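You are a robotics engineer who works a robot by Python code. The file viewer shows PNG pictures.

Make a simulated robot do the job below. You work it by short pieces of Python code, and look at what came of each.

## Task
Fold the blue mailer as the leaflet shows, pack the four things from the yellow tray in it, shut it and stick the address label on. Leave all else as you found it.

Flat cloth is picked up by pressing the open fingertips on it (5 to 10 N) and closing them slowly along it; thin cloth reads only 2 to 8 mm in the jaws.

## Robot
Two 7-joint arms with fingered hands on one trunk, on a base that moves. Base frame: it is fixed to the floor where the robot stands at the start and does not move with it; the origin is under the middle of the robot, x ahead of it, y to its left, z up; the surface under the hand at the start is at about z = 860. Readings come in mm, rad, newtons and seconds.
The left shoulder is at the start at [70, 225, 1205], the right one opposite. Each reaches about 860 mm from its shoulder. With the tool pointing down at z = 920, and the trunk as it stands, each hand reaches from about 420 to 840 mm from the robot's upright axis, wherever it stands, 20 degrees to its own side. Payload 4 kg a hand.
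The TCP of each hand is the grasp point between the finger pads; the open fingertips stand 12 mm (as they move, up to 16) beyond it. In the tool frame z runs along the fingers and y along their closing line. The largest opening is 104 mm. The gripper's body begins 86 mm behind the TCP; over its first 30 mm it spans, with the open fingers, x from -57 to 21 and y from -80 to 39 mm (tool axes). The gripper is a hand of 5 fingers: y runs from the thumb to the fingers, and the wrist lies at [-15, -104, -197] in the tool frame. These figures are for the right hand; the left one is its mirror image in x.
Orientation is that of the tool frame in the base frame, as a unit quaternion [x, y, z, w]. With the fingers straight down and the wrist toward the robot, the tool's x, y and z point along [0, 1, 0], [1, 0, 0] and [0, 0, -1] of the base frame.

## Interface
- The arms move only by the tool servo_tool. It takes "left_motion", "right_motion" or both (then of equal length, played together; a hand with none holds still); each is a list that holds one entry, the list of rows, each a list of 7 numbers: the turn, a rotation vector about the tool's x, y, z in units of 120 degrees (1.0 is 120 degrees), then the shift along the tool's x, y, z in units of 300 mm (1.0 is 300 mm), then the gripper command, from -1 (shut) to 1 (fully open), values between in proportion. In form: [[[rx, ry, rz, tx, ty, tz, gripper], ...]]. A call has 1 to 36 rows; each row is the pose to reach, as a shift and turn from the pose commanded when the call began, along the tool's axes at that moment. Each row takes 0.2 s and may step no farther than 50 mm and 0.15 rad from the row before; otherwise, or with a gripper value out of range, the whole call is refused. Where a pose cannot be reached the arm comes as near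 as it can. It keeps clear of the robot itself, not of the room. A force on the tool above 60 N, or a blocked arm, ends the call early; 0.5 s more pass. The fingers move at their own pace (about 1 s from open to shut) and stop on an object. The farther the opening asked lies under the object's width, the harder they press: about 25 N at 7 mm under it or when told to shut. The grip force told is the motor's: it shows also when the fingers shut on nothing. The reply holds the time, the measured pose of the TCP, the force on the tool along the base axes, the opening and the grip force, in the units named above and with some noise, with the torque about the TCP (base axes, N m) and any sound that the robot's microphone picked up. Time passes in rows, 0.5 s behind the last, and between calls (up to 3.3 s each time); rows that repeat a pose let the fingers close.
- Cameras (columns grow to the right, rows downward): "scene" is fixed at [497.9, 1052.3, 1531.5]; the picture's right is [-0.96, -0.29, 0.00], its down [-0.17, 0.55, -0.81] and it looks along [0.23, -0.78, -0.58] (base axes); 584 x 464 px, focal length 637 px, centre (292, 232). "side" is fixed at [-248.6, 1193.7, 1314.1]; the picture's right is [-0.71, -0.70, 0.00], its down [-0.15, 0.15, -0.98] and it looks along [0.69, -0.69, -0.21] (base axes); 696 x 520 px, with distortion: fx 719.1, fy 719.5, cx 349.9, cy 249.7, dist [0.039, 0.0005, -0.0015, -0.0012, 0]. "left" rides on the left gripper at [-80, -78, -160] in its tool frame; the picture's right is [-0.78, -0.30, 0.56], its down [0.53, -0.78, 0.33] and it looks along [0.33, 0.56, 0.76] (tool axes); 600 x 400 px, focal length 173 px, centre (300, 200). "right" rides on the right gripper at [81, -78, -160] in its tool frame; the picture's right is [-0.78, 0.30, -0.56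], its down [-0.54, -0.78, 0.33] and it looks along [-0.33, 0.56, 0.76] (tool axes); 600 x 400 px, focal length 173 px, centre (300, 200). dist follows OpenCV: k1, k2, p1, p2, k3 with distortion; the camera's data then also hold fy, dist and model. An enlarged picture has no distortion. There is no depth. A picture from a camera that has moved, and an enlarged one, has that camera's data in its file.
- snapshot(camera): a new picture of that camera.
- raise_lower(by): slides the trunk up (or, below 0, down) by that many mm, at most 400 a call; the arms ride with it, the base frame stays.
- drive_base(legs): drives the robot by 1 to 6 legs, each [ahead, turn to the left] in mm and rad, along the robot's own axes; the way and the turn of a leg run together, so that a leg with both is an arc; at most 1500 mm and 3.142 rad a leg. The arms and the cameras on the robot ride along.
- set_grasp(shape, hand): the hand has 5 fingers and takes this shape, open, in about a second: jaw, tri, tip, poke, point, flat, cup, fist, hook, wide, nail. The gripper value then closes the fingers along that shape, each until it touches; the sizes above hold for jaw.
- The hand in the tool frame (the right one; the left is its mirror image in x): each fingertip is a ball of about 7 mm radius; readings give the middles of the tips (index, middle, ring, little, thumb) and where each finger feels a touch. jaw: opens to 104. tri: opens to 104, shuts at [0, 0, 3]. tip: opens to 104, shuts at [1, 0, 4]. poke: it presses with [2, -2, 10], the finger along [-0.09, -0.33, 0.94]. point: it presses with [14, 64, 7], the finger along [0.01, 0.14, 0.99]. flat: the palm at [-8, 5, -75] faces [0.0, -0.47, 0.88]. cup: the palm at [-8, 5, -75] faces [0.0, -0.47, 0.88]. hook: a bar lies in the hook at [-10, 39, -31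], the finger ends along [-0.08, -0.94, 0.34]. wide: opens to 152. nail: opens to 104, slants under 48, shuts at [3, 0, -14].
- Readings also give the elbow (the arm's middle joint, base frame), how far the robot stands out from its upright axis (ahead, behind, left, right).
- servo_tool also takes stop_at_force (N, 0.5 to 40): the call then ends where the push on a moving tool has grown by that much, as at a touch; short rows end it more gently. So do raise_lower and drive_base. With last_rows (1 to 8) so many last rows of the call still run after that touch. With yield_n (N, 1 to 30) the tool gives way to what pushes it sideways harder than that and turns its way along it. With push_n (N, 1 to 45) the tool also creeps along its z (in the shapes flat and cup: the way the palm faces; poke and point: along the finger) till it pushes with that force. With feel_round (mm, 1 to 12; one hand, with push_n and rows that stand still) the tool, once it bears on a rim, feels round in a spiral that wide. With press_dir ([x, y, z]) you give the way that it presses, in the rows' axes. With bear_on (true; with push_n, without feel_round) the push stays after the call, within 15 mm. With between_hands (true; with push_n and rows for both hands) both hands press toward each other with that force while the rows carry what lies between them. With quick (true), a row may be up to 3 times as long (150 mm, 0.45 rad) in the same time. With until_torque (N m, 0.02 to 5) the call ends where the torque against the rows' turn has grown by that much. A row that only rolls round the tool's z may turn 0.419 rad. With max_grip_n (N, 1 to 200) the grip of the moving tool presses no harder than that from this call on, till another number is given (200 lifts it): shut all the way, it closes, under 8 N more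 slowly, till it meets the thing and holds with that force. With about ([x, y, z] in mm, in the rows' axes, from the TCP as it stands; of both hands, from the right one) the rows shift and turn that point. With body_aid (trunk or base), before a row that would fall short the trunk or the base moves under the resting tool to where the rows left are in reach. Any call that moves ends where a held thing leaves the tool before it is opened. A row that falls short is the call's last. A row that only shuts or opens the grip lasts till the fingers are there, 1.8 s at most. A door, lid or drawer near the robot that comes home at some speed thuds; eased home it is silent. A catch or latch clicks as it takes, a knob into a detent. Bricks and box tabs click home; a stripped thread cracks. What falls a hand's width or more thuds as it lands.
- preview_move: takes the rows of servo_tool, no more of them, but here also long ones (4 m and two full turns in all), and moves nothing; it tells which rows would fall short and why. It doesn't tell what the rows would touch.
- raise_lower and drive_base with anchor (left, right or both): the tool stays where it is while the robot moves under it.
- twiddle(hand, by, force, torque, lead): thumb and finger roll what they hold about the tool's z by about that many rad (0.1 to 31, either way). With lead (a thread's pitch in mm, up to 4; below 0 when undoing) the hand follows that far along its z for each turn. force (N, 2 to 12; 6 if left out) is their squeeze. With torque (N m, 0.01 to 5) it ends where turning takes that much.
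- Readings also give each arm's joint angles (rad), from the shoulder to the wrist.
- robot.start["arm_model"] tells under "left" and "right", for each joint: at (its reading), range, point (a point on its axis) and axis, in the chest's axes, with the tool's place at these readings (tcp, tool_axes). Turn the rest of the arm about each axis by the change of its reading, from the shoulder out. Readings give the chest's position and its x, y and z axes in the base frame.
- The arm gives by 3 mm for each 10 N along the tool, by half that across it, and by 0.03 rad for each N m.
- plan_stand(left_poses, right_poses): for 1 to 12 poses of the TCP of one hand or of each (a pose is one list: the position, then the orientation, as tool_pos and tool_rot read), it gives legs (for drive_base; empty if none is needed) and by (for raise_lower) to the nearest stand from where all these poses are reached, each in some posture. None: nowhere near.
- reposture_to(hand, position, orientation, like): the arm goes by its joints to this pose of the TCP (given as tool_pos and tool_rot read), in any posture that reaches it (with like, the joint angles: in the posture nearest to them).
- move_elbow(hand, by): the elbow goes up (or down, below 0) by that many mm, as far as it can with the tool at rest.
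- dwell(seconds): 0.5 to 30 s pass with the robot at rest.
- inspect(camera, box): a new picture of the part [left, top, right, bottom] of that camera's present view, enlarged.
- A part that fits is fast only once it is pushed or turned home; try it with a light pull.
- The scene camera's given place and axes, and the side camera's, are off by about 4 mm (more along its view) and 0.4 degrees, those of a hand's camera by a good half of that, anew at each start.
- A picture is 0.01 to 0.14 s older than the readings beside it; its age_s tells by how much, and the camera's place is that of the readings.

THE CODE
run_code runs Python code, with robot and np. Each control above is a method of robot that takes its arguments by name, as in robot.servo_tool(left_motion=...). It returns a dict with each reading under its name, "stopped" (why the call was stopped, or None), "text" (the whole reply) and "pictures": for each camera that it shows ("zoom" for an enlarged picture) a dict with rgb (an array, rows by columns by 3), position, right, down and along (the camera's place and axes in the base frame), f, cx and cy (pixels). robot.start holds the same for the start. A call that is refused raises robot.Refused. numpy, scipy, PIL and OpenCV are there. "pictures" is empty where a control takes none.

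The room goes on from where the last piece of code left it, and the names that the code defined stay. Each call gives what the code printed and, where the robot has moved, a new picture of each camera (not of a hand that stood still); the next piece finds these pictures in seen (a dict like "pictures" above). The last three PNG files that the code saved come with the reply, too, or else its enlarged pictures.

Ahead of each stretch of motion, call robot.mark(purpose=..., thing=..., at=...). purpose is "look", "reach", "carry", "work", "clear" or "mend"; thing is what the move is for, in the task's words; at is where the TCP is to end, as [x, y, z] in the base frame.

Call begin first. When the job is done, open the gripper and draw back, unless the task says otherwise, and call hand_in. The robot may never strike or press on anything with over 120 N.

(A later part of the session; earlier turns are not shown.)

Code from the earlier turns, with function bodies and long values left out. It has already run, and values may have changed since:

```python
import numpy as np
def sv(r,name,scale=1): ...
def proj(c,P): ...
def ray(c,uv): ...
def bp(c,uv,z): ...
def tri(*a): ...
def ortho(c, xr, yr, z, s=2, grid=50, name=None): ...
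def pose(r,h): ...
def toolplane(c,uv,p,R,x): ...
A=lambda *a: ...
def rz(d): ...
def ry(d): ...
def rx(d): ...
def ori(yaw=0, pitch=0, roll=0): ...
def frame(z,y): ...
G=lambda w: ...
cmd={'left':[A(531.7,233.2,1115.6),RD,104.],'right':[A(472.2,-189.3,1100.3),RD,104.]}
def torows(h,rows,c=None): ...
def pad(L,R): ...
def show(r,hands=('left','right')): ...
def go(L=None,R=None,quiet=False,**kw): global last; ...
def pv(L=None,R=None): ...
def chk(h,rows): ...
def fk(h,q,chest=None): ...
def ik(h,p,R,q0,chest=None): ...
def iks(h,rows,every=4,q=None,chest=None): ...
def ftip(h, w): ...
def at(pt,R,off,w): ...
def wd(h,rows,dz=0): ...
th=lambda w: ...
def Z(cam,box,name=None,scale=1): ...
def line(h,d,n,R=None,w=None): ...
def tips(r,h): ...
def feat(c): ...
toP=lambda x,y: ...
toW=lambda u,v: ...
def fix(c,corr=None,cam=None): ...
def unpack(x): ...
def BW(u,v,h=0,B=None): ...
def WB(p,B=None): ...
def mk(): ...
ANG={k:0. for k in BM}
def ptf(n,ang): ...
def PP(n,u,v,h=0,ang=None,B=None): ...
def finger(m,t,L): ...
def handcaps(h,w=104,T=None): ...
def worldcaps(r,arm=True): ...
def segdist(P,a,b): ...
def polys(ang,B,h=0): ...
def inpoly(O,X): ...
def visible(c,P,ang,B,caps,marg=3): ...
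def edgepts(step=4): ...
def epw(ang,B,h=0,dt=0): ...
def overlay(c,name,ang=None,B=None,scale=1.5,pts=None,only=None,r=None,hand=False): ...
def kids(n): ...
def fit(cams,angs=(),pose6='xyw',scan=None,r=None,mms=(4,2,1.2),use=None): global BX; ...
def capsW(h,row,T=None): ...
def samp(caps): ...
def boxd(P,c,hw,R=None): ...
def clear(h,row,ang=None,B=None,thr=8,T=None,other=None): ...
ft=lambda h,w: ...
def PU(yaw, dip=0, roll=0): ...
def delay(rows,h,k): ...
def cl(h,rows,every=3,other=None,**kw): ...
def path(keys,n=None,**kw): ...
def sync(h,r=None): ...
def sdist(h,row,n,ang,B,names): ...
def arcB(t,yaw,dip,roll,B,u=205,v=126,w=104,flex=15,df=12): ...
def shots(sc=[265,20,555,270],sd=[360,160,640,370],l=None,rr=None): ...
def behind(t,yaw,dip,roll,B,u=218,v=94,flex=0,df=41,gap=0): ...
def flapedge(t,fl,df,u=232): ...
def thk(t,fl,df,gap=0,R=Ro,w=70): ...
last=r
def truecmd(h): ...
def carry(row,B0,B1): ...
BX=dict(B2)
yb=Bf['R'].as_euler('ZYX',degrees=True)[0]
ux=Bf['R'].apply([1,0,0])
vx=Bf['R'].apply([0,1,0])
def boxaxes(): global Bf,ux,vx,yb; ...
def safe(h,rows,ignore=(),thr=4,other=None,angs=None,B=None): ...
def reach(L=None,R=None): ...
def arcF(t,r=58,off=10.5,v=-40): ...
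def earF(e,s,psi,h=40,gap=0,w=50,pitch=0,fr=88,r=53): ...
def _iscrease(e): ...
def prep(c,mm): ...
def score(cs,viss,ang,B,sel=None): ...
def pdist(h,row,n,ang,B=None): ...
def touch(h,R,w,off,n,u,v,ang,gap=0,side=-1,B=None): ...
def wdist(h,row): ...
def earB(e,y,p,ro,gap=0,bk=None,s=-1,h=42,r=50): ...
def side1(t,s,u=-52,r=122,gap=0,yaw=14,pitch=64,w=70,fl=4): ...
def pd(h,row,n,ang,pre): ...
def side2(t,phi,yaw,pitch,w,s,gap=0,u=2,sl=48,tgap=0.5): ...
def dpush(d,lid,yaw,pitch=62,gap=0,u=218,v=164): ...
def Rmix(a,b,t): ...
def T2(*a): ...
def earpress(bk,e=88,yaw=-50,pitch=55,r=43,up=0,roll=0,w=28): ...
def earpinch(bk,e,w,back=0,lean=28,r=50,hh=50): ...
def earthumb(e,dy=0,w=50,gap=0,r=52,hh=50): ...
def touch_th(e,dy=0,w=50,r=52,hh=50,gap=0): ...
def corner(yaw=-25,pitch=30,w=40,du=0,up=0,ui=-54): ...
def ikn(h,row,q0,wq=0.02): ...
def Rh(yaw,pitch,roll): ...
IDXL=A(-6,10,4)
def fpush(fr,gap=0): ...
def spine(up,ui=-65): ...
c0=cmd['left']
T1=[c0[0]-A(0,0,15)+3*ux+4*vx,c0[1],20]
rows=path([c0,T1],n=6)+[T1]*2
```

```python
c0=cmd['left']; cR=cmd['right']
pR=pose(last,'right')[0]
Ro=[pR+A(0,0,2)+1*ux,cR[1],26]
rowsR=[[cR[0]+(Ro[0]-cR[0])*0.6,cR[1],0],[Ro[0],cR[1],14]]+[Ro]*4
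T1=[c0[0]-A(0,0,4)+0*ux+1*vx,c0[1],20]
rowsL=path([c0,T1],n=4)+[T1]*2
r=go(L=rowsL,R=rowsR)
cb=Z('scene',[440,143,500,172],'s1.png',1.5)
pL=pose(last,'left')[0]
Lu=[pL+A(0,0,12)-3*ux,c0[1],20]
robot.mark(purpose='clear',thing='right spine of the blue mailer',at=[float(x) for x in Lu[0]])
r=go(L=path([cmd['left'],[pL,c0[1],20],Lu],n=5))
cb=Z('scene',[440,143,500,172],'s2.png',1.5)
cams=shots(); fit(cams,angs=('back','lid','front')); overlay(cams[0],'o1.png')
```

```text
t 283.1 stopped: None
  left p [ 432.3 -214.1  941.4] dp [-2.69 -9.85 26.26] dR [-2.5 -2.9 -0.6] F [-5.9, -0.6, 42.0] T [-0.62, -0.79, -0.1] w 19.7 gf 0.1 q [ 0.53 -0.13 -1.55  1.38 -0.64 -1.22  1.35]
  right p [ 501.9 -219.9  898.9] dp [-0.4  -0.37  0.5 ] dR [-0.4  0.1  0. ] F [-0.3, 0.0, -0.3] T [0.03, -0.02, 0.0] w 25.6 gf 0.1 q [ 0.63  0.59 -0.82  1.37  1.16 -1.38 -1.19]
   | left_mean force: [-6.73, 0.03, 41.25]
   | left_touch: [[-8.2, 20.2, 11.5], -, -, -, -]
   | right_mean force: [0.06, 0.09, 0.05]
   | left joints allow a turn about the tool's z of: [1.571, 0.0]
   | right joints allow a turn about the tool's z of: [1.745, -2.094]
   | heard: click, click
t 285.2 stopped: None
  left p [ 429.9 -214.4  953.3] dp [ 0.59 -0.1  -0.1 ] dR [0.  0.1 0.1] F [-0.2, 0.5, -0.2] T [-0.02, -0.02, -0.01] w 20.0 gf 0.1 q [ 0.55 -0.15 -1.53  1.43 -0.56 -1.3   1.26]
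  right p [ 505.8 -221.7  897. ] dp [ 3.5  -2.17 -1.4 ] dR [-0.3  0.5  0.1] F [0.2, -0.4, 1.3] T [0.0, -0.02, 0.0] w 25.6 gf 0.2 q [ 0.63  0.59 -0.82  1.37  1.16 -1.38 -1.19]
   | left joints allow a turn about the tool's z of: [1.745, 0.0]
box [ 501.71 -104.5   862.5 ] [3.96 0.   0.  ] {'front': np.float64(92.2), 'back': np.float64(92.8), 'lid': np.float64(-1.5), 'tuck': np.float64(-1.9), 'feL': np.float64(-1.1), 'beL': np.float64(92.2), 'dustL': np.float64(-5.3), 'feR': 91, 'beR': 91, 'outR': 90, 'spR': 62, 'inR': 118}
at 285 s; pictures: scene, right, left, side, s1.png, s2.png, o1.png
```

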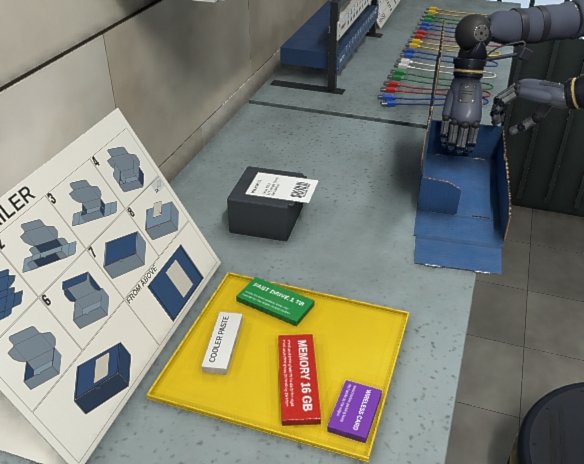

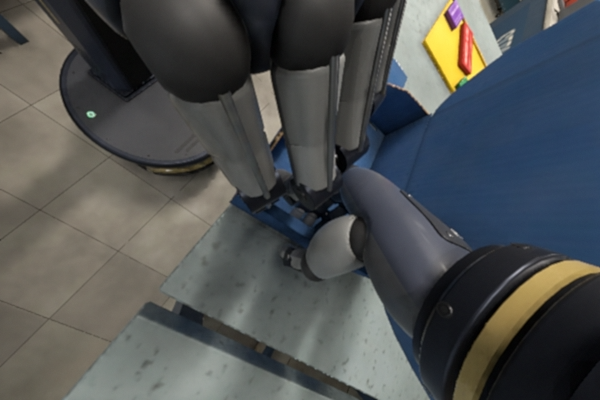

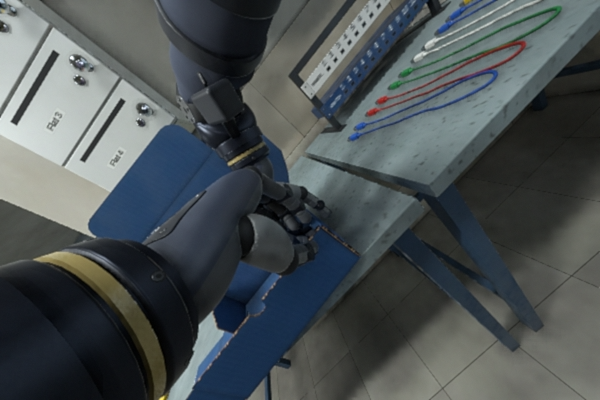

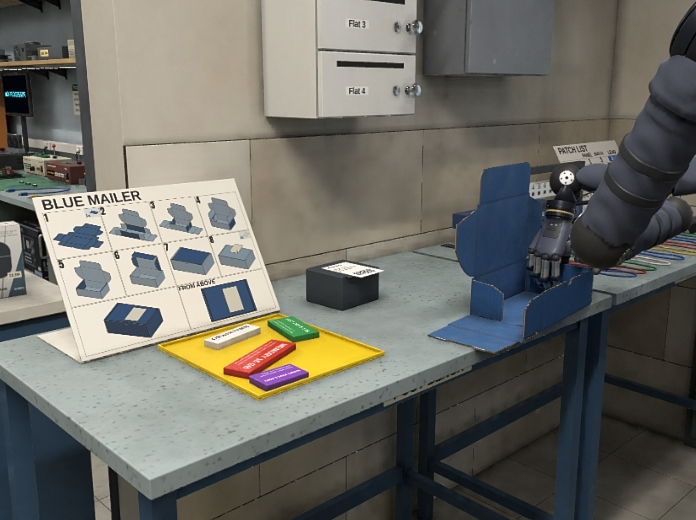

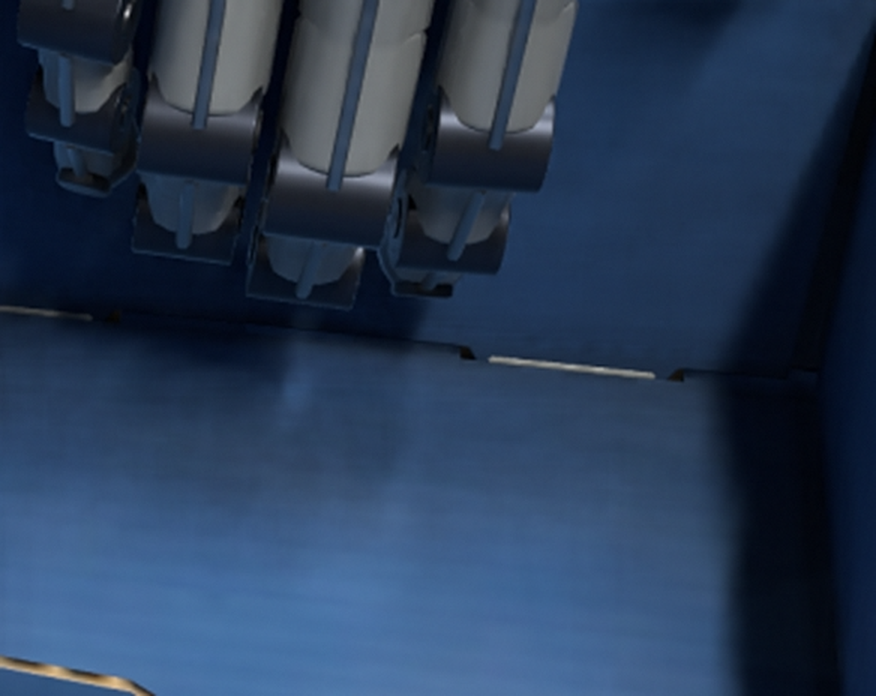

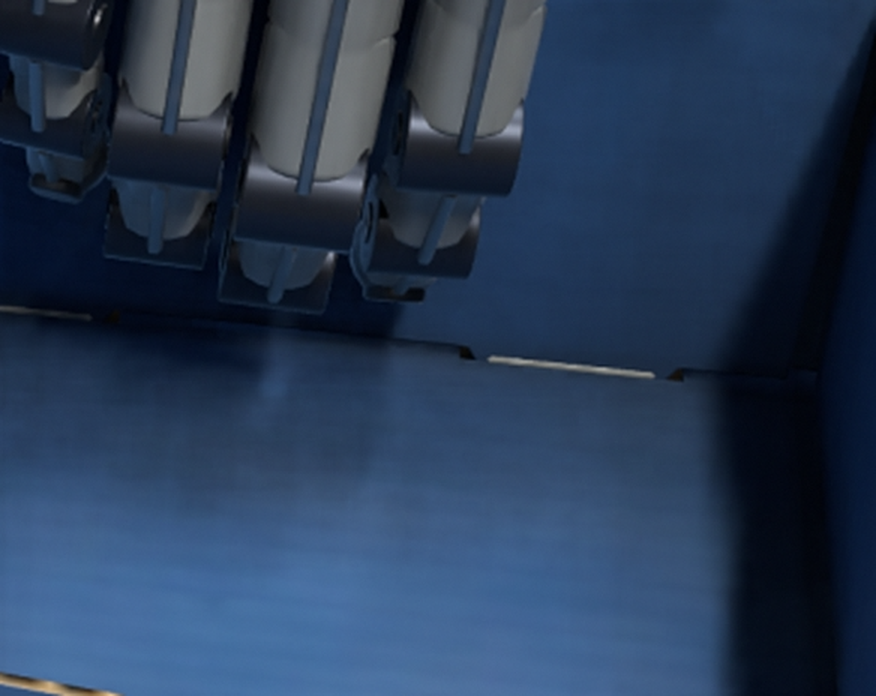

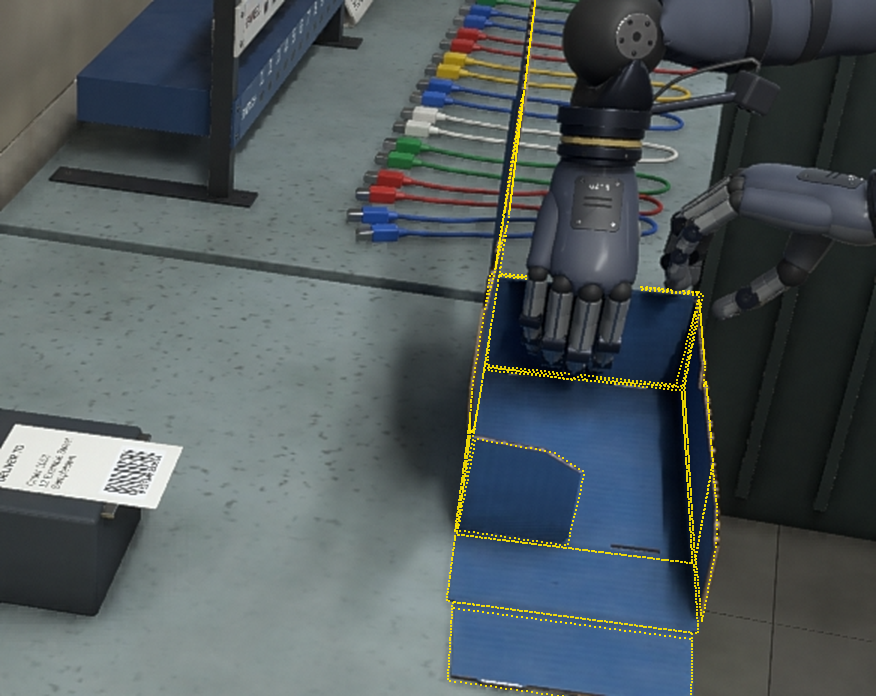

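```python
ANG.update(spR=86,inR=94,front=91.5,back=92,lid=-0.7); boxaxes()
an0=dict(ANG); an1=dict(ANG)
cR=cmd['right']; cL=cmd['left']
print(WB(cR[0]),WB(pose(last,'right')[0]))
R90=ori(yb+90,0)
stR=[BW(-12,-46,16),R90,60]
kR=[cR,[BW(-9,-119,52),ori(yb+90,-6),34],[BW(-10,-118,98),R90,40],[BW(-11,-84,108),R90,50],[BW(-12,-48,86),R90,60],stR]
rowsR=path(kR,vl=20)
print(len(rowsR)); cl('right',rowsR,every=1,thr=9)
def earF2(e,yaw,pitch,roll,gap=0,w=6,r=52,h=42):
    an=dict(ANG,feL=e)
    o=touch('left',Rh(yaw,pitch,roll),w,IDXL,'feL',-77-h,118+r,an,gap=gap,side=-1)
    return list(o[0]),an,o[1],o[2]
for k in [(0,-10,45,20),(0,-15,50,35),(35,-30,45,35),(70,-50,40,35),(100,-65,35,35),(134,-80,35,35),(134,-70,35,45),(134,-85,40,45)]:
    row,an,nm,Q=earF2(*k)
    q,e,pts=ikn('left',row,last['left_joint angles'])
    print(k,nm,Q.round(),WB(row[0]).round(),clear('left',row,ang=an,thr=12,other=stR),q.round(2),round(wdist('left',row)))
```

```text
[  -7.35 -114.8    35.9 ] [  -4.01 -117.2    34.5 ]
15
  right 0 {'feR': ('th2', 8.2), 'outR': ('th2', 3.3), 'spR': ('th1', 4.2), 'inR': ('idx3', 5.2)}
  right 1 {'outR': ('th2', 8.8), 'inR': ('idx3', 5.5)}
  right 2 {'inR': ('idx3', 5.9)}
  right 3 {'inR': ('idx3', 7.7)}
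  right 14 {'base': ('mid3', 4.7), 'table': ('mid3', 7.7)}
(0, -10, 45, 20) mid2 [-141.  180.  -12.] [-101.  180.   40.] {'feL': ('mid2', 0.1)} [ 0.5   0.66 -1.82  1.86 -1.16 -1.26  1.73] 416
(0, -15, 50, 35) ring3 [-137.  193.  -10.] [-105.  182.   42.] {'feL': ('ring3', 0.1)} [ 0.64  0.73 -1.98  1.85 -1.3  -1.12  1.67] 418
(35, -30, 45, 35) mid2 [-142.  176.  -12.] [-61. 183.  41.] {'feL': ('mid2', 0.1)} [ 0.89  0.79 -2.07  1.78 -1.41 -0.77  1.97] 434
(70, -50, 40, 35) mid2 [-142.  178.  -12.] [-29. 165.  41.] {'feL': ('mid2', 0.1)} [ 0.45  0.76 -1.18  1.58 -0.54  0.34  0.79] 478
(100, -65, 35, 35) mid2 [-145.  179.  -11.] [-15. 137.  41.] {'feL': ('mid2', 0.1), 'beL': ('ring3', -2.9)} [ 0.79  0.66 -1.49  1.39 -0.53  0.55  0.9 ] 517
(134, -80, 35, 35) idx2 [-151.  158.  -11.] [-17. 103.  41.] {'feL': ('idx2', 0.1), 'beL': ('th2', 5.0)} [ 0.91  0.49 -1.58  1.17 -0.51  0.82  0.85] 556
(134, -70, 35, 45) idx2 [-150.  157.  -12.] [-15. 105.  42.] {'feL': ('idx2', 0.1), 'beL': ('th3', 3.6)} [ 0.91  0.54 -1.6   1.27 -0.56  0.69  0.83] 539
(134, -85, 40, 45) mid2 [-146.  176.  -12.] [-15. 100.  42.] {'feL': ('mid2', 0.1), 'beL': ('th2', -2.8)} [ 0.93  0.39 -1.58  0.97 -0.52  1.08  0.64] 584
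at 285 s; pictures: none, as the robot has not moved
```

```python
stR=[BW(-12,-53,16),R90,46]
print(clear('right',[BW(-12,-53,11.5),R90,46],thr=12))
def earF3(e,yaw,pitch=8,roll=0,gap=0,w=34,r=52,h=46):
    an=dict(ANG,feL=e)
    return list(at(PP('feL',-77-h,118+r,-10.8-gap,an),Rh(yaw,pitch,roll),th(w),w)),an
KF=[(0,-18,12),(30,-34,10),(60,-52,8),(90,-70,6),(115,-86,4),(136,-98,2)]
q=last['left_joint angles']
for k in KF:
    row,an=earF3(*k)
    q,e,pts=ikn('left',row,q)
    print(k,WB(row[0]).round(),clear('left',row,ang=an,thr=14,other=stR),q.round(2),round(wdist('left',row)))
```

```text
{'base': ('mid3', 0.2), 'spR': ('th1', 9.8), 'inR': ('th1', 5.6), 'table': ('mid3', 3.2)}
(0, -18, 12) [-64. 163.  54.] {'feL': ('th3', -0.3)} [ 0.52  0.62 -1.4   2.01 -0.2  -1.18  1.3 ] 376
(30, -34, 10) [-39. 155.  52.] {'feL': ('th3', -0.3)} [ 0.69  0.68 -1.46  1.93  0.05 -0.88  1.09] 398
(60, -52, 8) [-21. 134.  51.] {'feL': ('th3', -0.3), 'beL': ('mid3', -7.3)} [ 0.94  0.64 -1.66  1.79  0.4  -0.59  0.79] 433
(90, -70, 6) [-15. 106.  50.] {'feL': ('th3', -0.2), 'beL': ('lit3', 11.0)} [ 1.33  0.46 -2.11  1.62  0.75 -0.24  0.62] 471
(115, -86, 4) [-22.  81.  49.] {'feL': ('th3', -0.2), 'hand': ('mid1', 'mid1', 27.6)} [ 1.57  0.15 -2.52  1.48  0.74  0.13  0.82] 499
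(136, -98, 2) [-35.  63.  48.] {'feL': ('th3', -0.2), 'hand': ('ring2', 'mid1', 10.2)} [ 1.57  0.07 -2.52  1.4   0.19  0.26  1.27] 515
at 285 s; pictures: none, as the robot has not moved
```

```python
KF=[(0,-18,42),(30,-34,42),(60,-50,42),(90,-66,40),(115,-80,38),(136,-92,36)]
q=last['left_joint angles']; KK=[]
for k in KF:
    row,an=earF3(*k,w=54,h=50); KK.append(row)
    q,e,pts=ikn('left',row,q)
    print(k,WB(row[0]).round(),clear('left',row,ang=an,thr=14,other=stR),q.round(2),round(wdist('left',row)))
preF=earF3(*KF[0],gap=12,w=54,h=50)[0]
cL=cmd['left']
kL=[cL,[cL[0]+A(0,0,22)-18*ux+14*vx,cL[1],24],[BW(-112,0,122),Rmix(cL[1],preF[1],0.5),44],[BW(-98,125,104),preF[1],54],preF]
rowsL=path(kL,vl=30)
kR=[cmd['right'],[BW(-9,-118,52),ori(yb+90,-6),34],[BW(-10,-117,98),R90,38],[BW(-11,-86,108),R90,44],[BW(-12,-55,86),R90,46],stR]
rowsR=path(kR,vl=22)
rowsR=[cmd['right']]*3+rowsR
print(len(rowsL),len(rowsR))
n=max(len(rowsL),len(rowsR)); rowsL=path(kL,n=n)
cl('left',rowsL,every=1,thr=12,other=rowsR)
print(reach(L=rowsL,R=rowsR))
```

```text
(0, -18, 42) [-63. 162.  76.] {'feL': ('th3', 0.0)} [ 0.46  0.65 -1.62  1.92 -1.02 -1.2   1.8 ] 399
(30, -34, 42) [-39. 155.  75.] {'feL': ('th3', 0.0)} [ 0.6   0.75 -1.66  1.87 -1.09 -0.84  1.96] 413
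(60, -50, 42) [-20. 135.  74.] {'feL': ('th3', 0.0)} [ 0.75  0.75 -1.71  1.74 -1.36 -0.53  2.29] 444
(90, -66, 40) [-13. 106.  73.] {'feL': ('th3', 0.0)} [ 1.05  0.64 -2.    1.59 -1.77 -0.47  2.86] 478
(115, -80, 38) [-19.  80.  72.] {'feL': ('th3', 0.0)} [ 1.39  0.35 -2.52  1.55 -1.6  -0.73  2.95] 506
(136, -92, 36) [-33.  61.  71.] {'feL': ('th3', 0.0), 'hand': ('ring3', 'mid1', 28.7)} [ 1.42  0.3  -2.52  1.57 -1.69 -0.66  2.95] 528
14 17
  left 0 {'front': ('th3', 10.9), 'outR': ('idx3', 11.5), 'spR': ('idx3', 8.0), 'inR': ('idx3', 11.1), 'hand': ('ring2', 'palm', 16.2)}
  left 1 {'hand': ('palm', 'cam', 15.1)}
  left 2 {'hand': ('palm', 'cam', 20.4)}
  left 16 {'feL': ('th3', 11.0)}
True
at 285 s; pictures: scene, side
```

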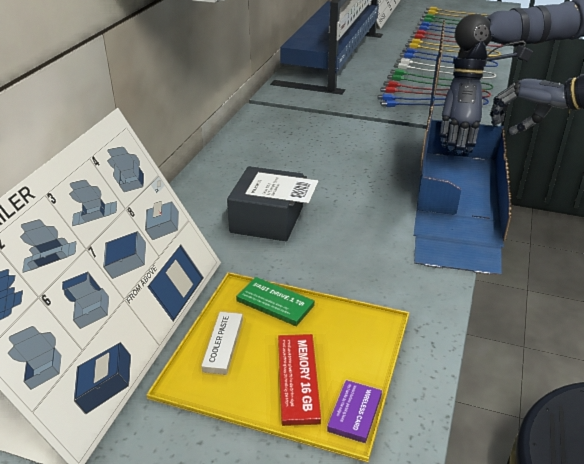

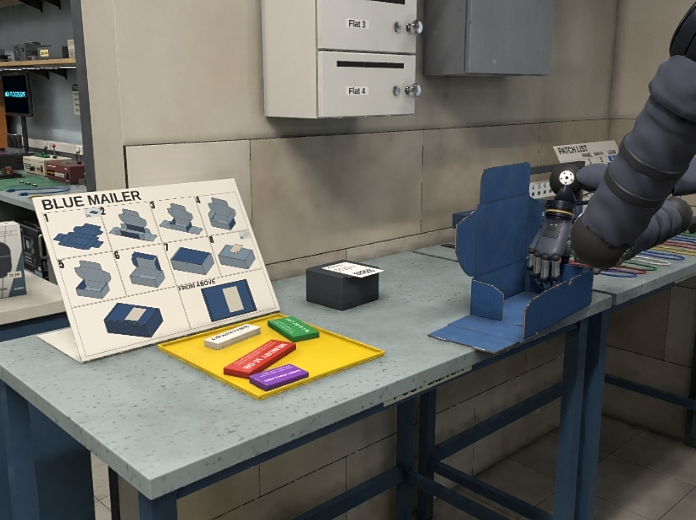

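```python
kR=[cmd['right'],[BW(-10,-116,52),ori(yb+90,-6),38],[BW(-11,-116,99),R90,42],[BW(-12,-86,109),R90,44],[BW(-12,-54,86),R90,46],stR]
rowsR=[cmd['right']]*3+path(kR,vl=21)
rowsL=path(kL,n=len(rowsR))
if safe('right',rowsR[4:],thr=4) and safe('left',rowsL[1:],thr=8,other=rowsR[1:]) and reach(L=rowsL,R=rowsR):
    robot.mark(purpose='reach',thing='left front ear and floor of the blue mailer',at=[float(x) for x in preF[0]])
    r=go(L=rowsL,R=rowsR)
    robot.mark(purpose='work',thing='floor of the blue mailer (hold down)',at=[float(x) for x in BW(-12,-53,11)])
    r=go(R=[[stR[0]-A(0,0,5),R90,46]]*5,push_n=22,bear_on=True)
    cams=shots(); fit(cams,angs=('back','lid','front','feL','beL')); boxaxes(); overlay(cams[0],'o1.png'); overlay(cams[2],'o2.png')
```

```text
t 289.8 stopped: None
  left p [414.2  51.  938.4] dp [-1.13 -1.39  0.04] dR [0.2 0.1 0.3] F [1.1, 0.0, -0.2] T [-0.02, 0.0, 0.01] w 53.2 gf 0.2 q [ 0.45  0.64 -1.65  1.94 -1.03 -1.24  1.8 ]
  right p [ 494.3 -159.2  879.5] dp [ 0.91 -1.    1.  ] dR [-0.4  0.4 -0.1] F [-0.1, 0.1, 0.2] T [0.03, 0.0, 0.0] w 44.3 gf 0.0 q [ 0.54  0.52 -0.72  1.3   1.35 -1.28 -1.33]
   | left joints allow a turn about the tool's z of: [2.094, -2.443]
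   | right joints allow a turn about the tool's z of: [2.618, -2.094]
t 291.3 stopped: None
  left p [413.   51.5 938.3] dp [-2.33 -0.89 -0.06] dR [ 0.1 -0.2  0.3] F [0.9, -0.6, 0.4] T [0.02, -0.01, 0.0] w 53.2 gf 0.1 q [ 0.45  0.64 -1.65  1.94 -1.04 -1.24  1.8 ]
  right p [ 495.1 -157.3  874.3] dp [-0.16 -0.34  6.45] dR [0.4 0.3 0.2] F [-1.1, -2.2, 21.5] T [0.21, 0.16, 0.09] w 45.6 gf 0.1 q [ 0.54  0.51 -0.72  1.26  1.36 -1.27 -1.36]
   | left_mean force: [-0.08, -0.23, -0.09]
   | right_mean force: [-1.63, -2.06, 20.73]
   | right_still pressing with: 22
   | right_touch: [[10.1, 30.5, 12.7], [-8.7, 27.7, 11.7], -, -, [3.7, -34.9, 11.9]]
   | right joints allow a turn about the tool's z of: [2.443, -2.094]
box [ 503.16 -105.62  862.5 ] [4.13 0.   0.  ] {'front': np.float64(92.8), 'back': np.float64(93.2), 'lid': np.float64(-1.8), 'tuck': np.float64(-1.9), 'feL': np.float64(-3.0), 'beL': np.float64(88.3), 'dustL': np.float64(-5.3), 'feR': 91, 'beR': 91, 'outR': 90, 'spR': 86, 'inR': 94}
at 291 s; pictures: scene, right, left, side, o1.png, o2.png
```

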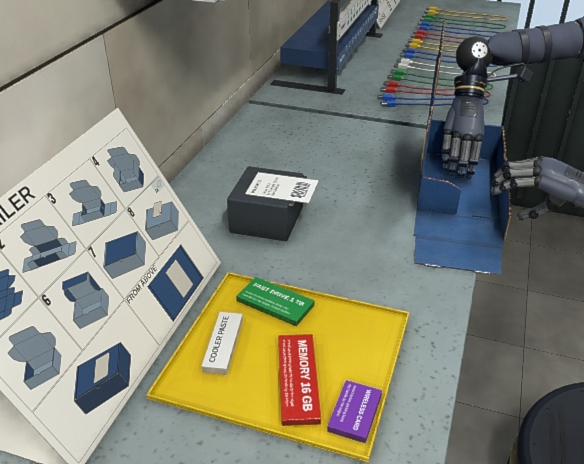

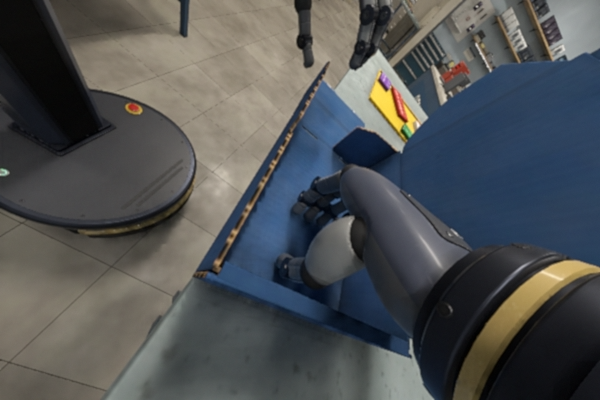

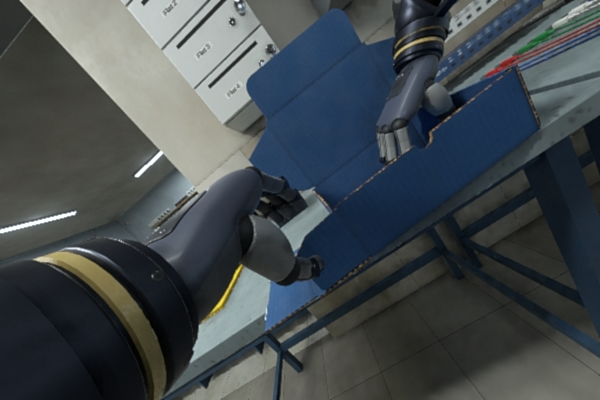

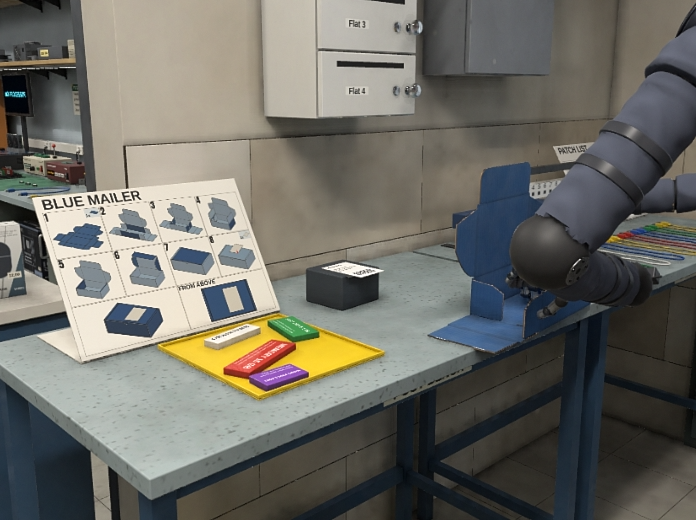

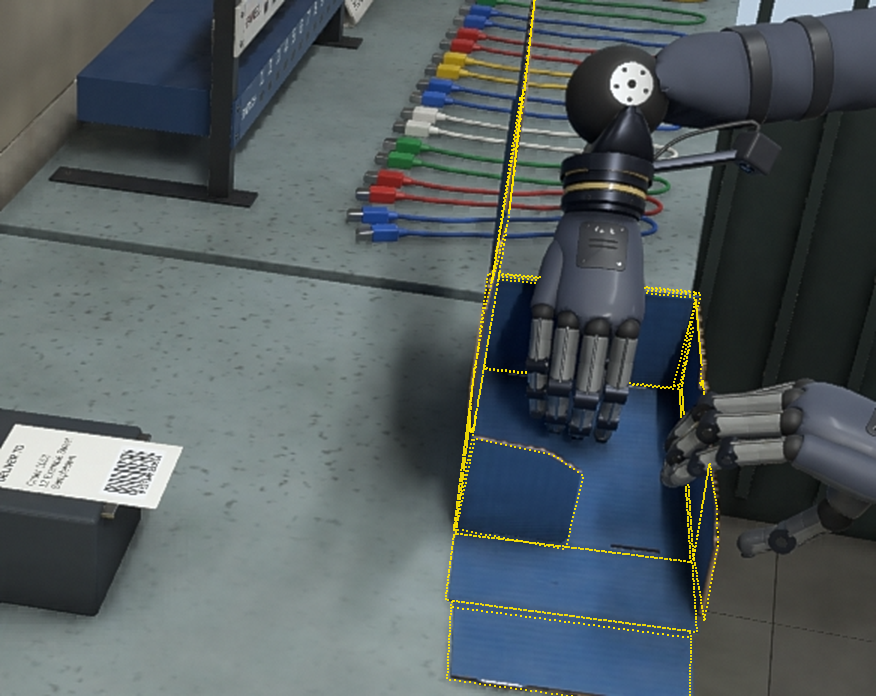

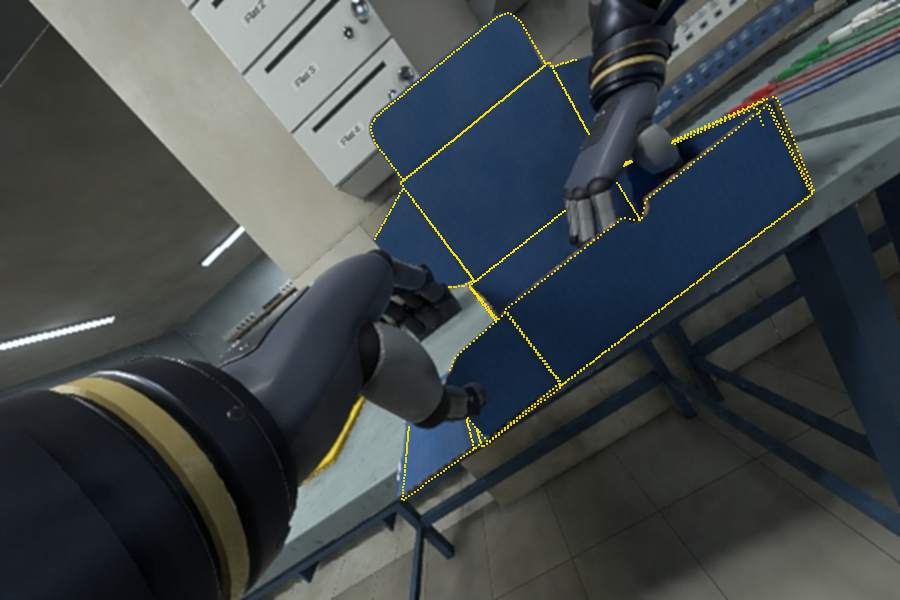

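```python
Rpose=list(pose(last,'right'))+[46]
ANG.update(front=91.5,back=92,lid=-0.7); BX['p'][:2]=[502.5,-105.2]; boxaxes()
KF=[(0,-18,42),(30,-34,42),(60,-50,42),(90,-66,40),(115,-79,38),(135,-90,36)]
KK=[earF3(*k,w=54,h=50)[0] for k in KF]
rows=path([cmd['left']]+KK,vl=13,va=0.09)
print(len(rows))
if safe('left',rows,thr=6,other=[Rpose],ignore=('feL',)) and reach(L=rows):
    robot.mark(purpose='work',thing='left front ear of the blue mailer',at=[float(x) for x in rows[-1][0]])
    r=go(L=rows)
    cams=shots(); ANG['feL']=130; fit(cams,angs=('feL','beL'),scan={'feL':(100,145)}); overlay(cams[0],'o1.png'); overlay(cams[3],'o2.png')
```

```text
19
t 297.3 stopped: None
  left p [466.8 -45.9 934.6] dp [-0.01 -0.3   0.68] dR [0.3 0.1 0.1] F [0.5, 0.8, -0.2] T [0.01, 0.02, -0.03] w 53.5 gf 0.0 q [ 0.51  0.41 -0.95  1.35 -1.17  0.78  1.63]
  right p [ 494.4 -157.3  875.2] dp [-0.86 -0.34  7.35] dR [-0.1  0.1 -0.2] F [-0.2, -0.6, 22.4] T [-0.26, 0.06, -0.01] w 44.9 gf 0.1 q [ 0.54  0.51 -0.72  1.27  1.34 -1.27 -1.34]
   | left_touch: [-, -, -, -, [-6.3, -31.6, 6.0]]
   | right_still pressing with: 22
   | right_touch: [[9.9, 31.9, 11.9], [-7.8, 29.0, 12.0], -, -, [2.4, -34.7, 12.6]]
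   | left joints allow a turn about the tool's z of: [4.363, -0.524]
box [ 502.82 -106.88  862.5 ] [4.05 0.   0.  ] {'front': 91.5, 'back': 92, 'lid': -0.7, 'tuck': np.float64(-1.9), 'feL': np.float64(137.2), 'beL': np.float64(91.6), 'dustL': np.float64(-5.3), 'feR': 91, 'beR': 91, 'outR': 90, 'spR': 86, 'inR': 94}
at 297 s; pictures: scene, left, side, o1.png, o2.png
```

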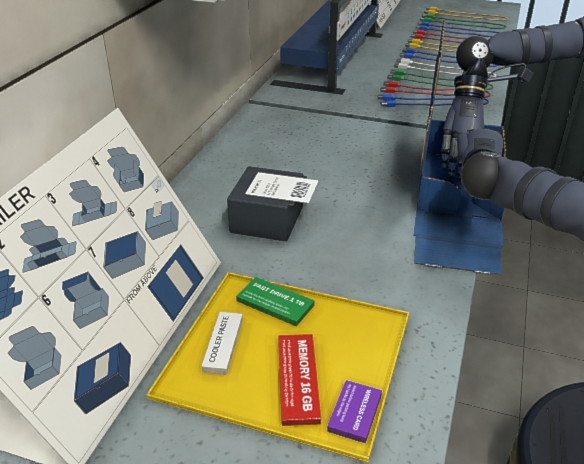

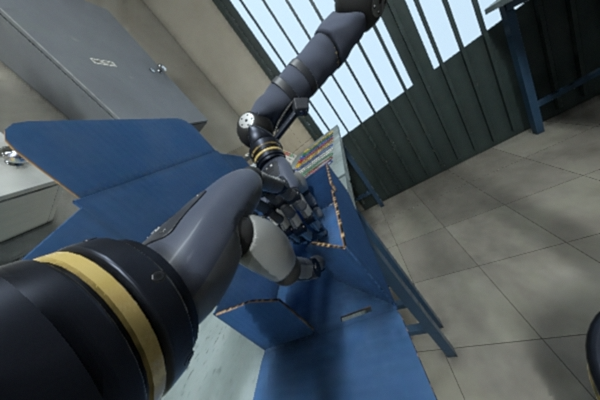

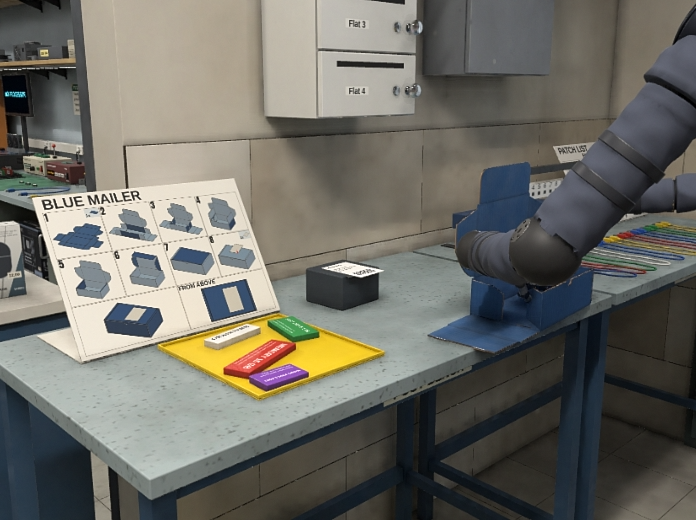

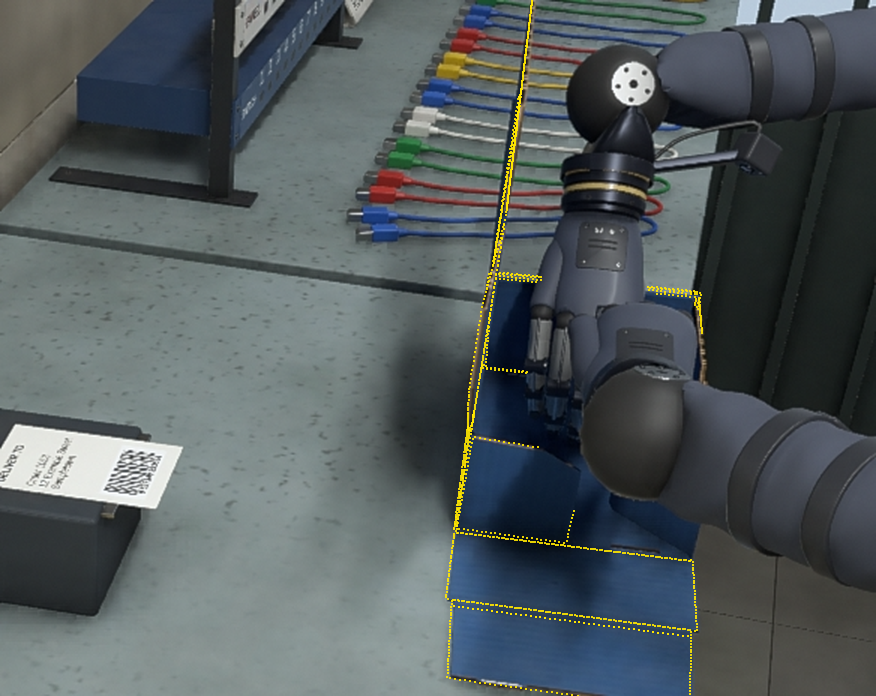

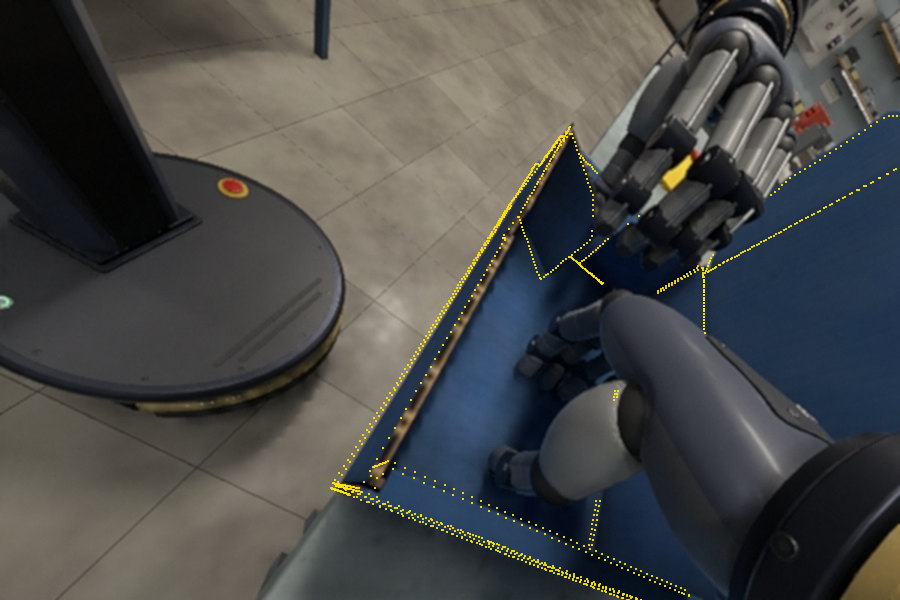

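```python
boxaxes()
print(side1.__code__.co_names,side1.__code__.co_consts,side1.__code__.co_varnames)
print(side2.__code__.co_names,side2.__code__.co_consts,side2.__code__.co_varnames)
ANG.update(feL=92,beL=91); an0=dict(ANG); an1=dict(ANG)
q=[0.45,0.64,-1.65,1.94,-1.03,-1.24,1.8]
for t in (0,15,30,45,60,75,88):
    o=side1(t,1,u=-57,pitch=66)
    row,an=o[0],o[1]
    q,e,pts=ikn('left',row,q)
    print(t,WB(row[0]).round(),np.round(BX['R'].inv().apply(row[1].as_matrix().T),2).tolist(),clear('left',row,ang=an,thr=14,other=Rpose),q.round(2),round(e,1),round(wdist('left',row)))
```

```text
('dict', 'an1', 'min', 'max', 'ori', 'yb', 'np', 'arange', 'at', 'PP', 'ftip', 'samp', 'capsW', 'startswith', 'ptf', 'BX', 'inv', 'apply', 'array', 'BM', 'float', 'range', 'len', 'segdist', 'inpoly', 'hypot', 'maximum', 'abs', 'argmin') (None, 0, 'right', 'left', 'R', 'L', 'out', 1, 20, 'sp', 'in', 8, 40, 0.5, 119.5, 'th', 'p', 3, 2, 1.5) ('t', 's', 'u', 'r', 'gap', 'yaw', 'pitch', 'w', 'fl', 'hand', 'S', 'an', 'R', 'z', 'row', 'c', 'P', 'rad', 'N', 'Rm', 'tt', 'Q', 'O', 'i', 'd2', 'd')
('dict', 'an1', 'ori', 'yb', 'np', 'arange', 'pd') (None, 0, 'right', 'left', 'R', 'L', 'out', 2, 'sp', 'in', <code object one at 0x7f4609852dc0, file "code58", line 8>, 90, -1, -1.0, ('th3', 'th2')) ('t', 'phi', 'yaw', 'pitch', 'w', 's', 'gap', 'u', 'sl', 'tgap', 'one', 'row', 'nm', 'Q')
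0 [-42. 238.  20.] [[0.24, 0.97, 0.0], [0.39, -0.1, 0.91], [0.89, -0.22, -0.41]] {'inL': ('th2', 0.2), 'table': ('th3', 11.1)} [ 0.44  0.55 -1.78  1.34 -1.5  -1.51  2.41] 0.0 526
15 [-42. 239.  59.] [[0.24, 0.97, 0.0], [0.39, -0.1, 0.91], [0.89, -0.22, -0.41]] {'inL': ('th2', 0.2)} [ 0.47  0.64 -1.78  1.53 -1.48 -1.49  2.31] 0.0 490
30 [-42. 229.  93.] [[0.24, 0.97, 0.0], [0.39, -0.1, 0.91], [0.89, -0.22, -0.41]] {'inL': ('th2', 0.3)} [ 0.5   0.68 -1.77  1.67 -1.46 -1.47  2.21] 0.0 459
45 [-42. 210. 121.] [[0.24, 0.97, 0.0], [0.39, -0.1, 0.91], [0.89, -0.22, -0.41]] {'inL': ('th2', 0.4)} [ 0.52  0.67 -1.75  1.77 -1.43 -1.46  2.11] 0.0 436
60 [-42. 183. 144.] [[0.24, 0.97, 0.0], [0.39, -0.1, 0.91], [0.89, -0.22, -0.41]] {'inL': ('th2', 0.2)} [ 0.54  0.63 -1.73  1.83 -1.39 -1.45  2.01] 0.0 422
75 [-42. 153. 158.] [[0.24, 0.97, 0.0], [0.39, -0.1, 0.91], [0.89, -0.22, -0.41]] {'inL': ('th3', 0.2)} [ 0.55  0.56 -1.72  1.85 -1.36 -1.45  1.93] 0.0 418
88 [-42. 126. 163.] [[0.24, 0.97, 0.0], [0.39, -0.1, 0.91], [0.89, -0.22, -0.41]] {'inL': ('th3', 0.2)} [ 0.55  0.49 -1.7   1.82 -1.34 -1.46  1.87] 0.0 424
at 297 s; pictures: none, as the robot has not moved
```

```python
s0=list(side1(0,1,u=-57,pitch=66,gap=6)[0])
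pre=[s0[0]-36*ux-A(0,0,3),s0[1],70]
kb=[earF3(110,-80,38,gap=2,w=54,h=52)[0],earF3(84,-66,40,gap=6,w=54,h=54)[0]]
k3=[BW(-50,175,80),Rmix(kb[1][1],s0[1],0.5),62]
k4=[BW(-88,228,48),Rmix(kb[1][1],s0[1],0.9),70]
rows=path([cmd['left']]+kb+[k3,k4,pre,s0],vl=20,va=0.1)
print(len(rows)); cl('left',rows,every=1,thr=10,other=[Rpose])
if safe('left',rows[5:],thr=4,other=[Rpose]) and reach(L=rows):
    robot.mark(purpose='reach',thing='left side panel of the blue mailer',at=[float(x) for x in s0[0]])
    r=go(L=rows)
    cams=shots(); ANG['feL']=92; fit(cams,angs=('feL','beL','outL'),scan={'feL':(70,115)}); overlay(cams[0],'o1.png'); overlay(cams[2],'o2.png',hand=True)
```

```text
22
  left 0 {'feL': ('th2', -5.8)}
  left 1 {'feL': ('th2', -9.8)}
  left 2 {'feL': ('th2', -10.0)}
  left 3 {'feL': ('th3', -7.8)}
  left 4 {'feL': ('th3', -1.7)}
  left 5 {'feL': ('th3', 8.7)}
  left 20 {'inL': ('th2', 8.2)}
  left 21 {'inL': ('th2', 6.1)}
t 304.0 stopped: None
  left p [443.7 126.1 874.8] dp [-0.2  -1.27 -0.5 ] dR [ 0.1 -0.2  0.3] F [-0.6, 0.4, 0.9] T [-0.02, 0.0, -0.02] w 70.4 gf 0.0 q [-0.26  0.21 -0.46  1.3   0.45  0.86 -0.32]
  right p [ 496.5 -156.1  873.6] dp [1.24 0.86 5.75] dR [ 0.3  0.  -0.1] F [1.4, 1.0, 23.9] T [0.01, 0.13, 0.03] w 44.8 gf 0.0 q [ 0.54  0.51 -0.72  1.27  1.35 -1.27 -1.36]
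   | right_still pressing with: 22
   | right_touch: [[10.2, 31.5, 11.6], [-8.4, 29.3, 12.1], -, -, [4.8, -35.1, 12.0]]
   | left joints allow a turn about the tool's z of: [4.887, -1.047]
box [ 502.88 -106.22  862.5 ] [4.09 0.   0.  ] {'front': 91.5, 'back': 92, 'lid': -0.7, 'tuck': np.float64(-1.9), 'feL': np.float64(89.4), 'beL': np.float64(92.8), 'dustL': np.float64(-5.3), 'outL': np.float64(0.5), 'feR': 91, 'beR': 91, 'outR': 90, 'spR': 86, 'inR': 94}
at 304 s; pictures: scene, left, side, o1.png, o2.png
```

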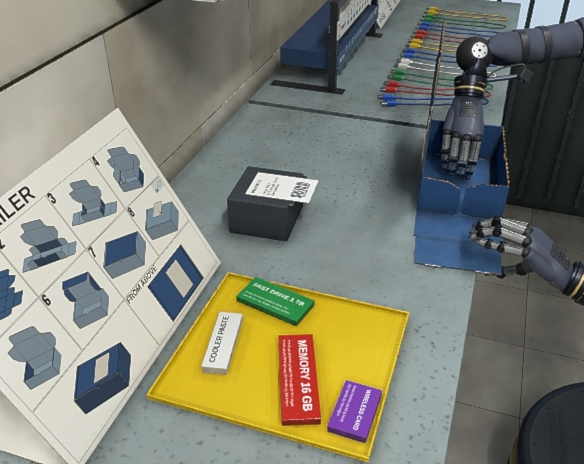

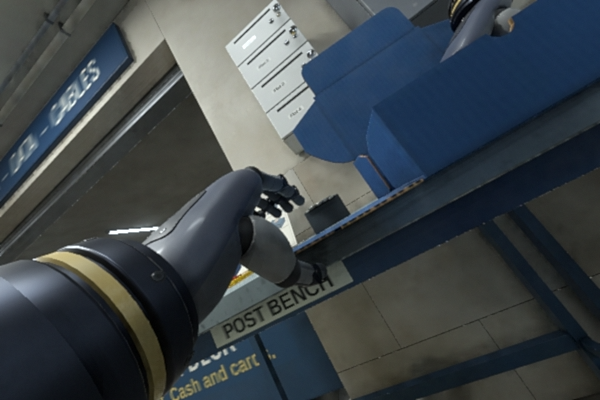

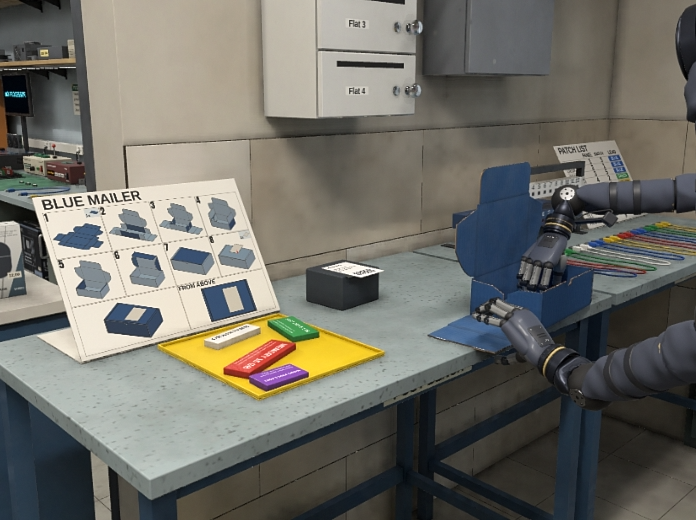

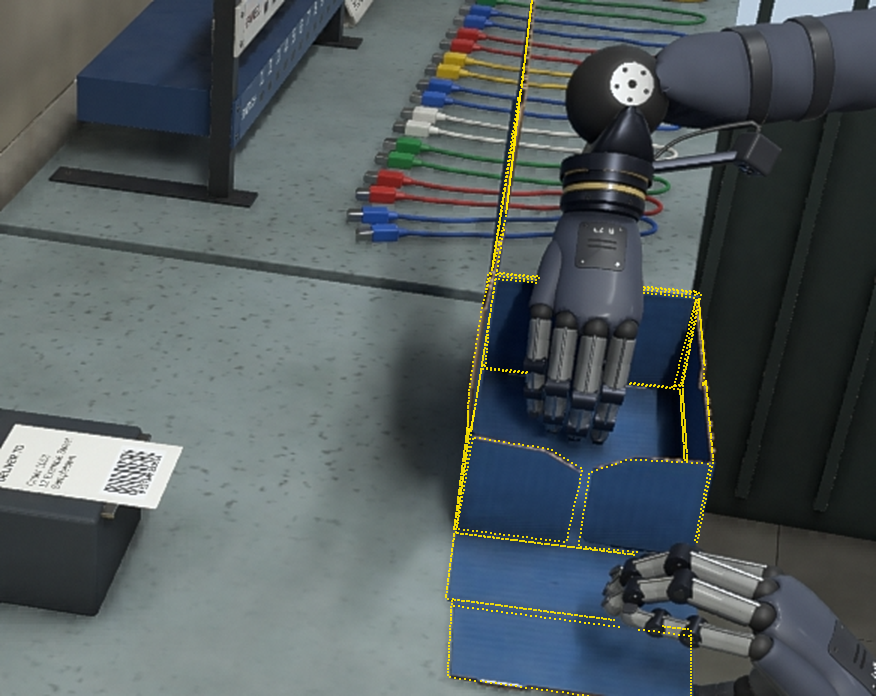

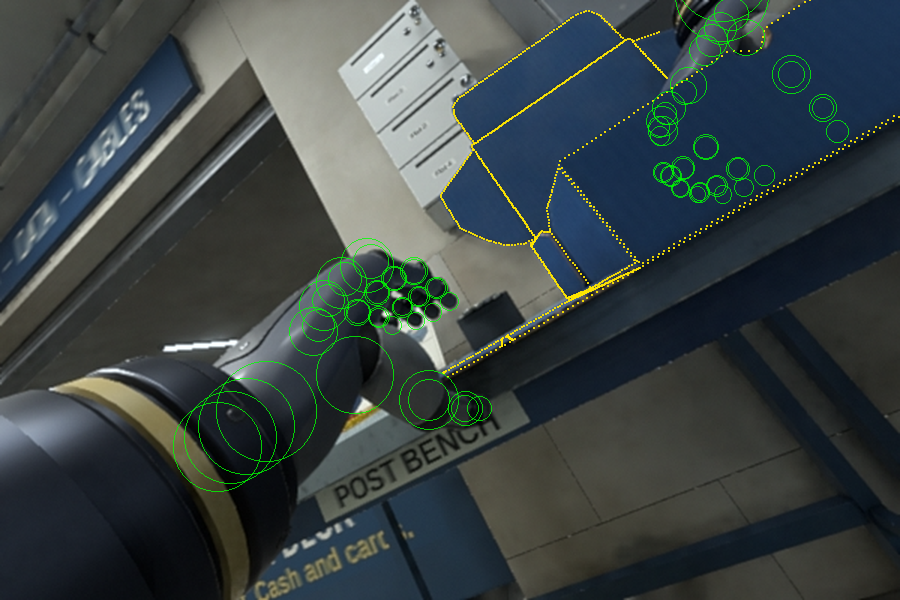

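```python
boxaxes(); an1=dict(ANG)
K1=[list(side1(t,1,u=uu,pitch=66)[0]) for t,uu in [(0,-57),(12,-55),(25,-54),(40,-53),(55,-52),(70,-52),(80,-52),(89,-52)]]
rows=path([cmd['left']]+K1[:5],vl=16)
print(len(rows))
if reach(L=rows+path(K1[4:],vl=14)):
    robot.mark(purpose='work',thing='left side wall of the blue mailer',at=[float(x) for x in K1[-1][0]])
    r=go(L=rows)
    cams=shots(); ANG.update(outL=52,spL=3,inL=3); fit(cams,angs=('outL','inL'),scan={'outL':(35,65)}); overlay(cams[0],'o1.png'); 
    cs=Z('scene',[385,110,485,230],'s2.png',2); cr=Z('right',[350,60,470,190],'s3.png',1.5)
```

```text
12
t 306.9 stopped: None
  left p [450.8  83.2 999.7] dp [-1.17 -0.54  0.24] dR [ 0.2 -0.3  0.2] F [0.4, -0.2, -0.5] T [0.03, 0.01, -0.04] w 72.0 gf 0.0 q [-0.4   0.12 -0.39  1.81  0.5   0.47 -0.56]
  right p [ 495.6 -156.9  875.1] dp [0.34 0.06 7.25] dR [-0.2  0.  -0.3] F [1.1, -0.2, 22.3] T [-0.28, 0.06, -0.06] w 46.0 gf 0.1 q [ 0.54  0.51 -0.72  1.28  1.34 -1.26 -1.34]
   | left_touch: [-, -, -, -, [-6.4, -38.6, 2.6]]
   | right_still pressing with: 22
   | right_touch: [[11.0, 32.0, 12.3], [-6.8, 28.8, 11.4], -, -, [2.4, -35.1, 12.5]]
   | left joints allow a turn about the tool's z of: [4.712, -0.524]
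box [ 502.9  -105.71  862.5 ] [4.06 0.   0.  ] {'front': 91.5, 'back': 92, 'lid': -0.7, 'tuck': np.float64(-1.9), 'feL': np.float64(89.4), 'beL': np.float64(92.8), 'dustL': np.float64(-5.3), 'outL': np.float64(52.9), 'spL': 3, 'inL': np.float64(6.8), 'feR': 91, 'beR': 91, 'outR': 90, 'spR': 86, 'inR': 94}
at 307 s; pictures: scene, left, side, o1.png, s2.png, s3.png
```

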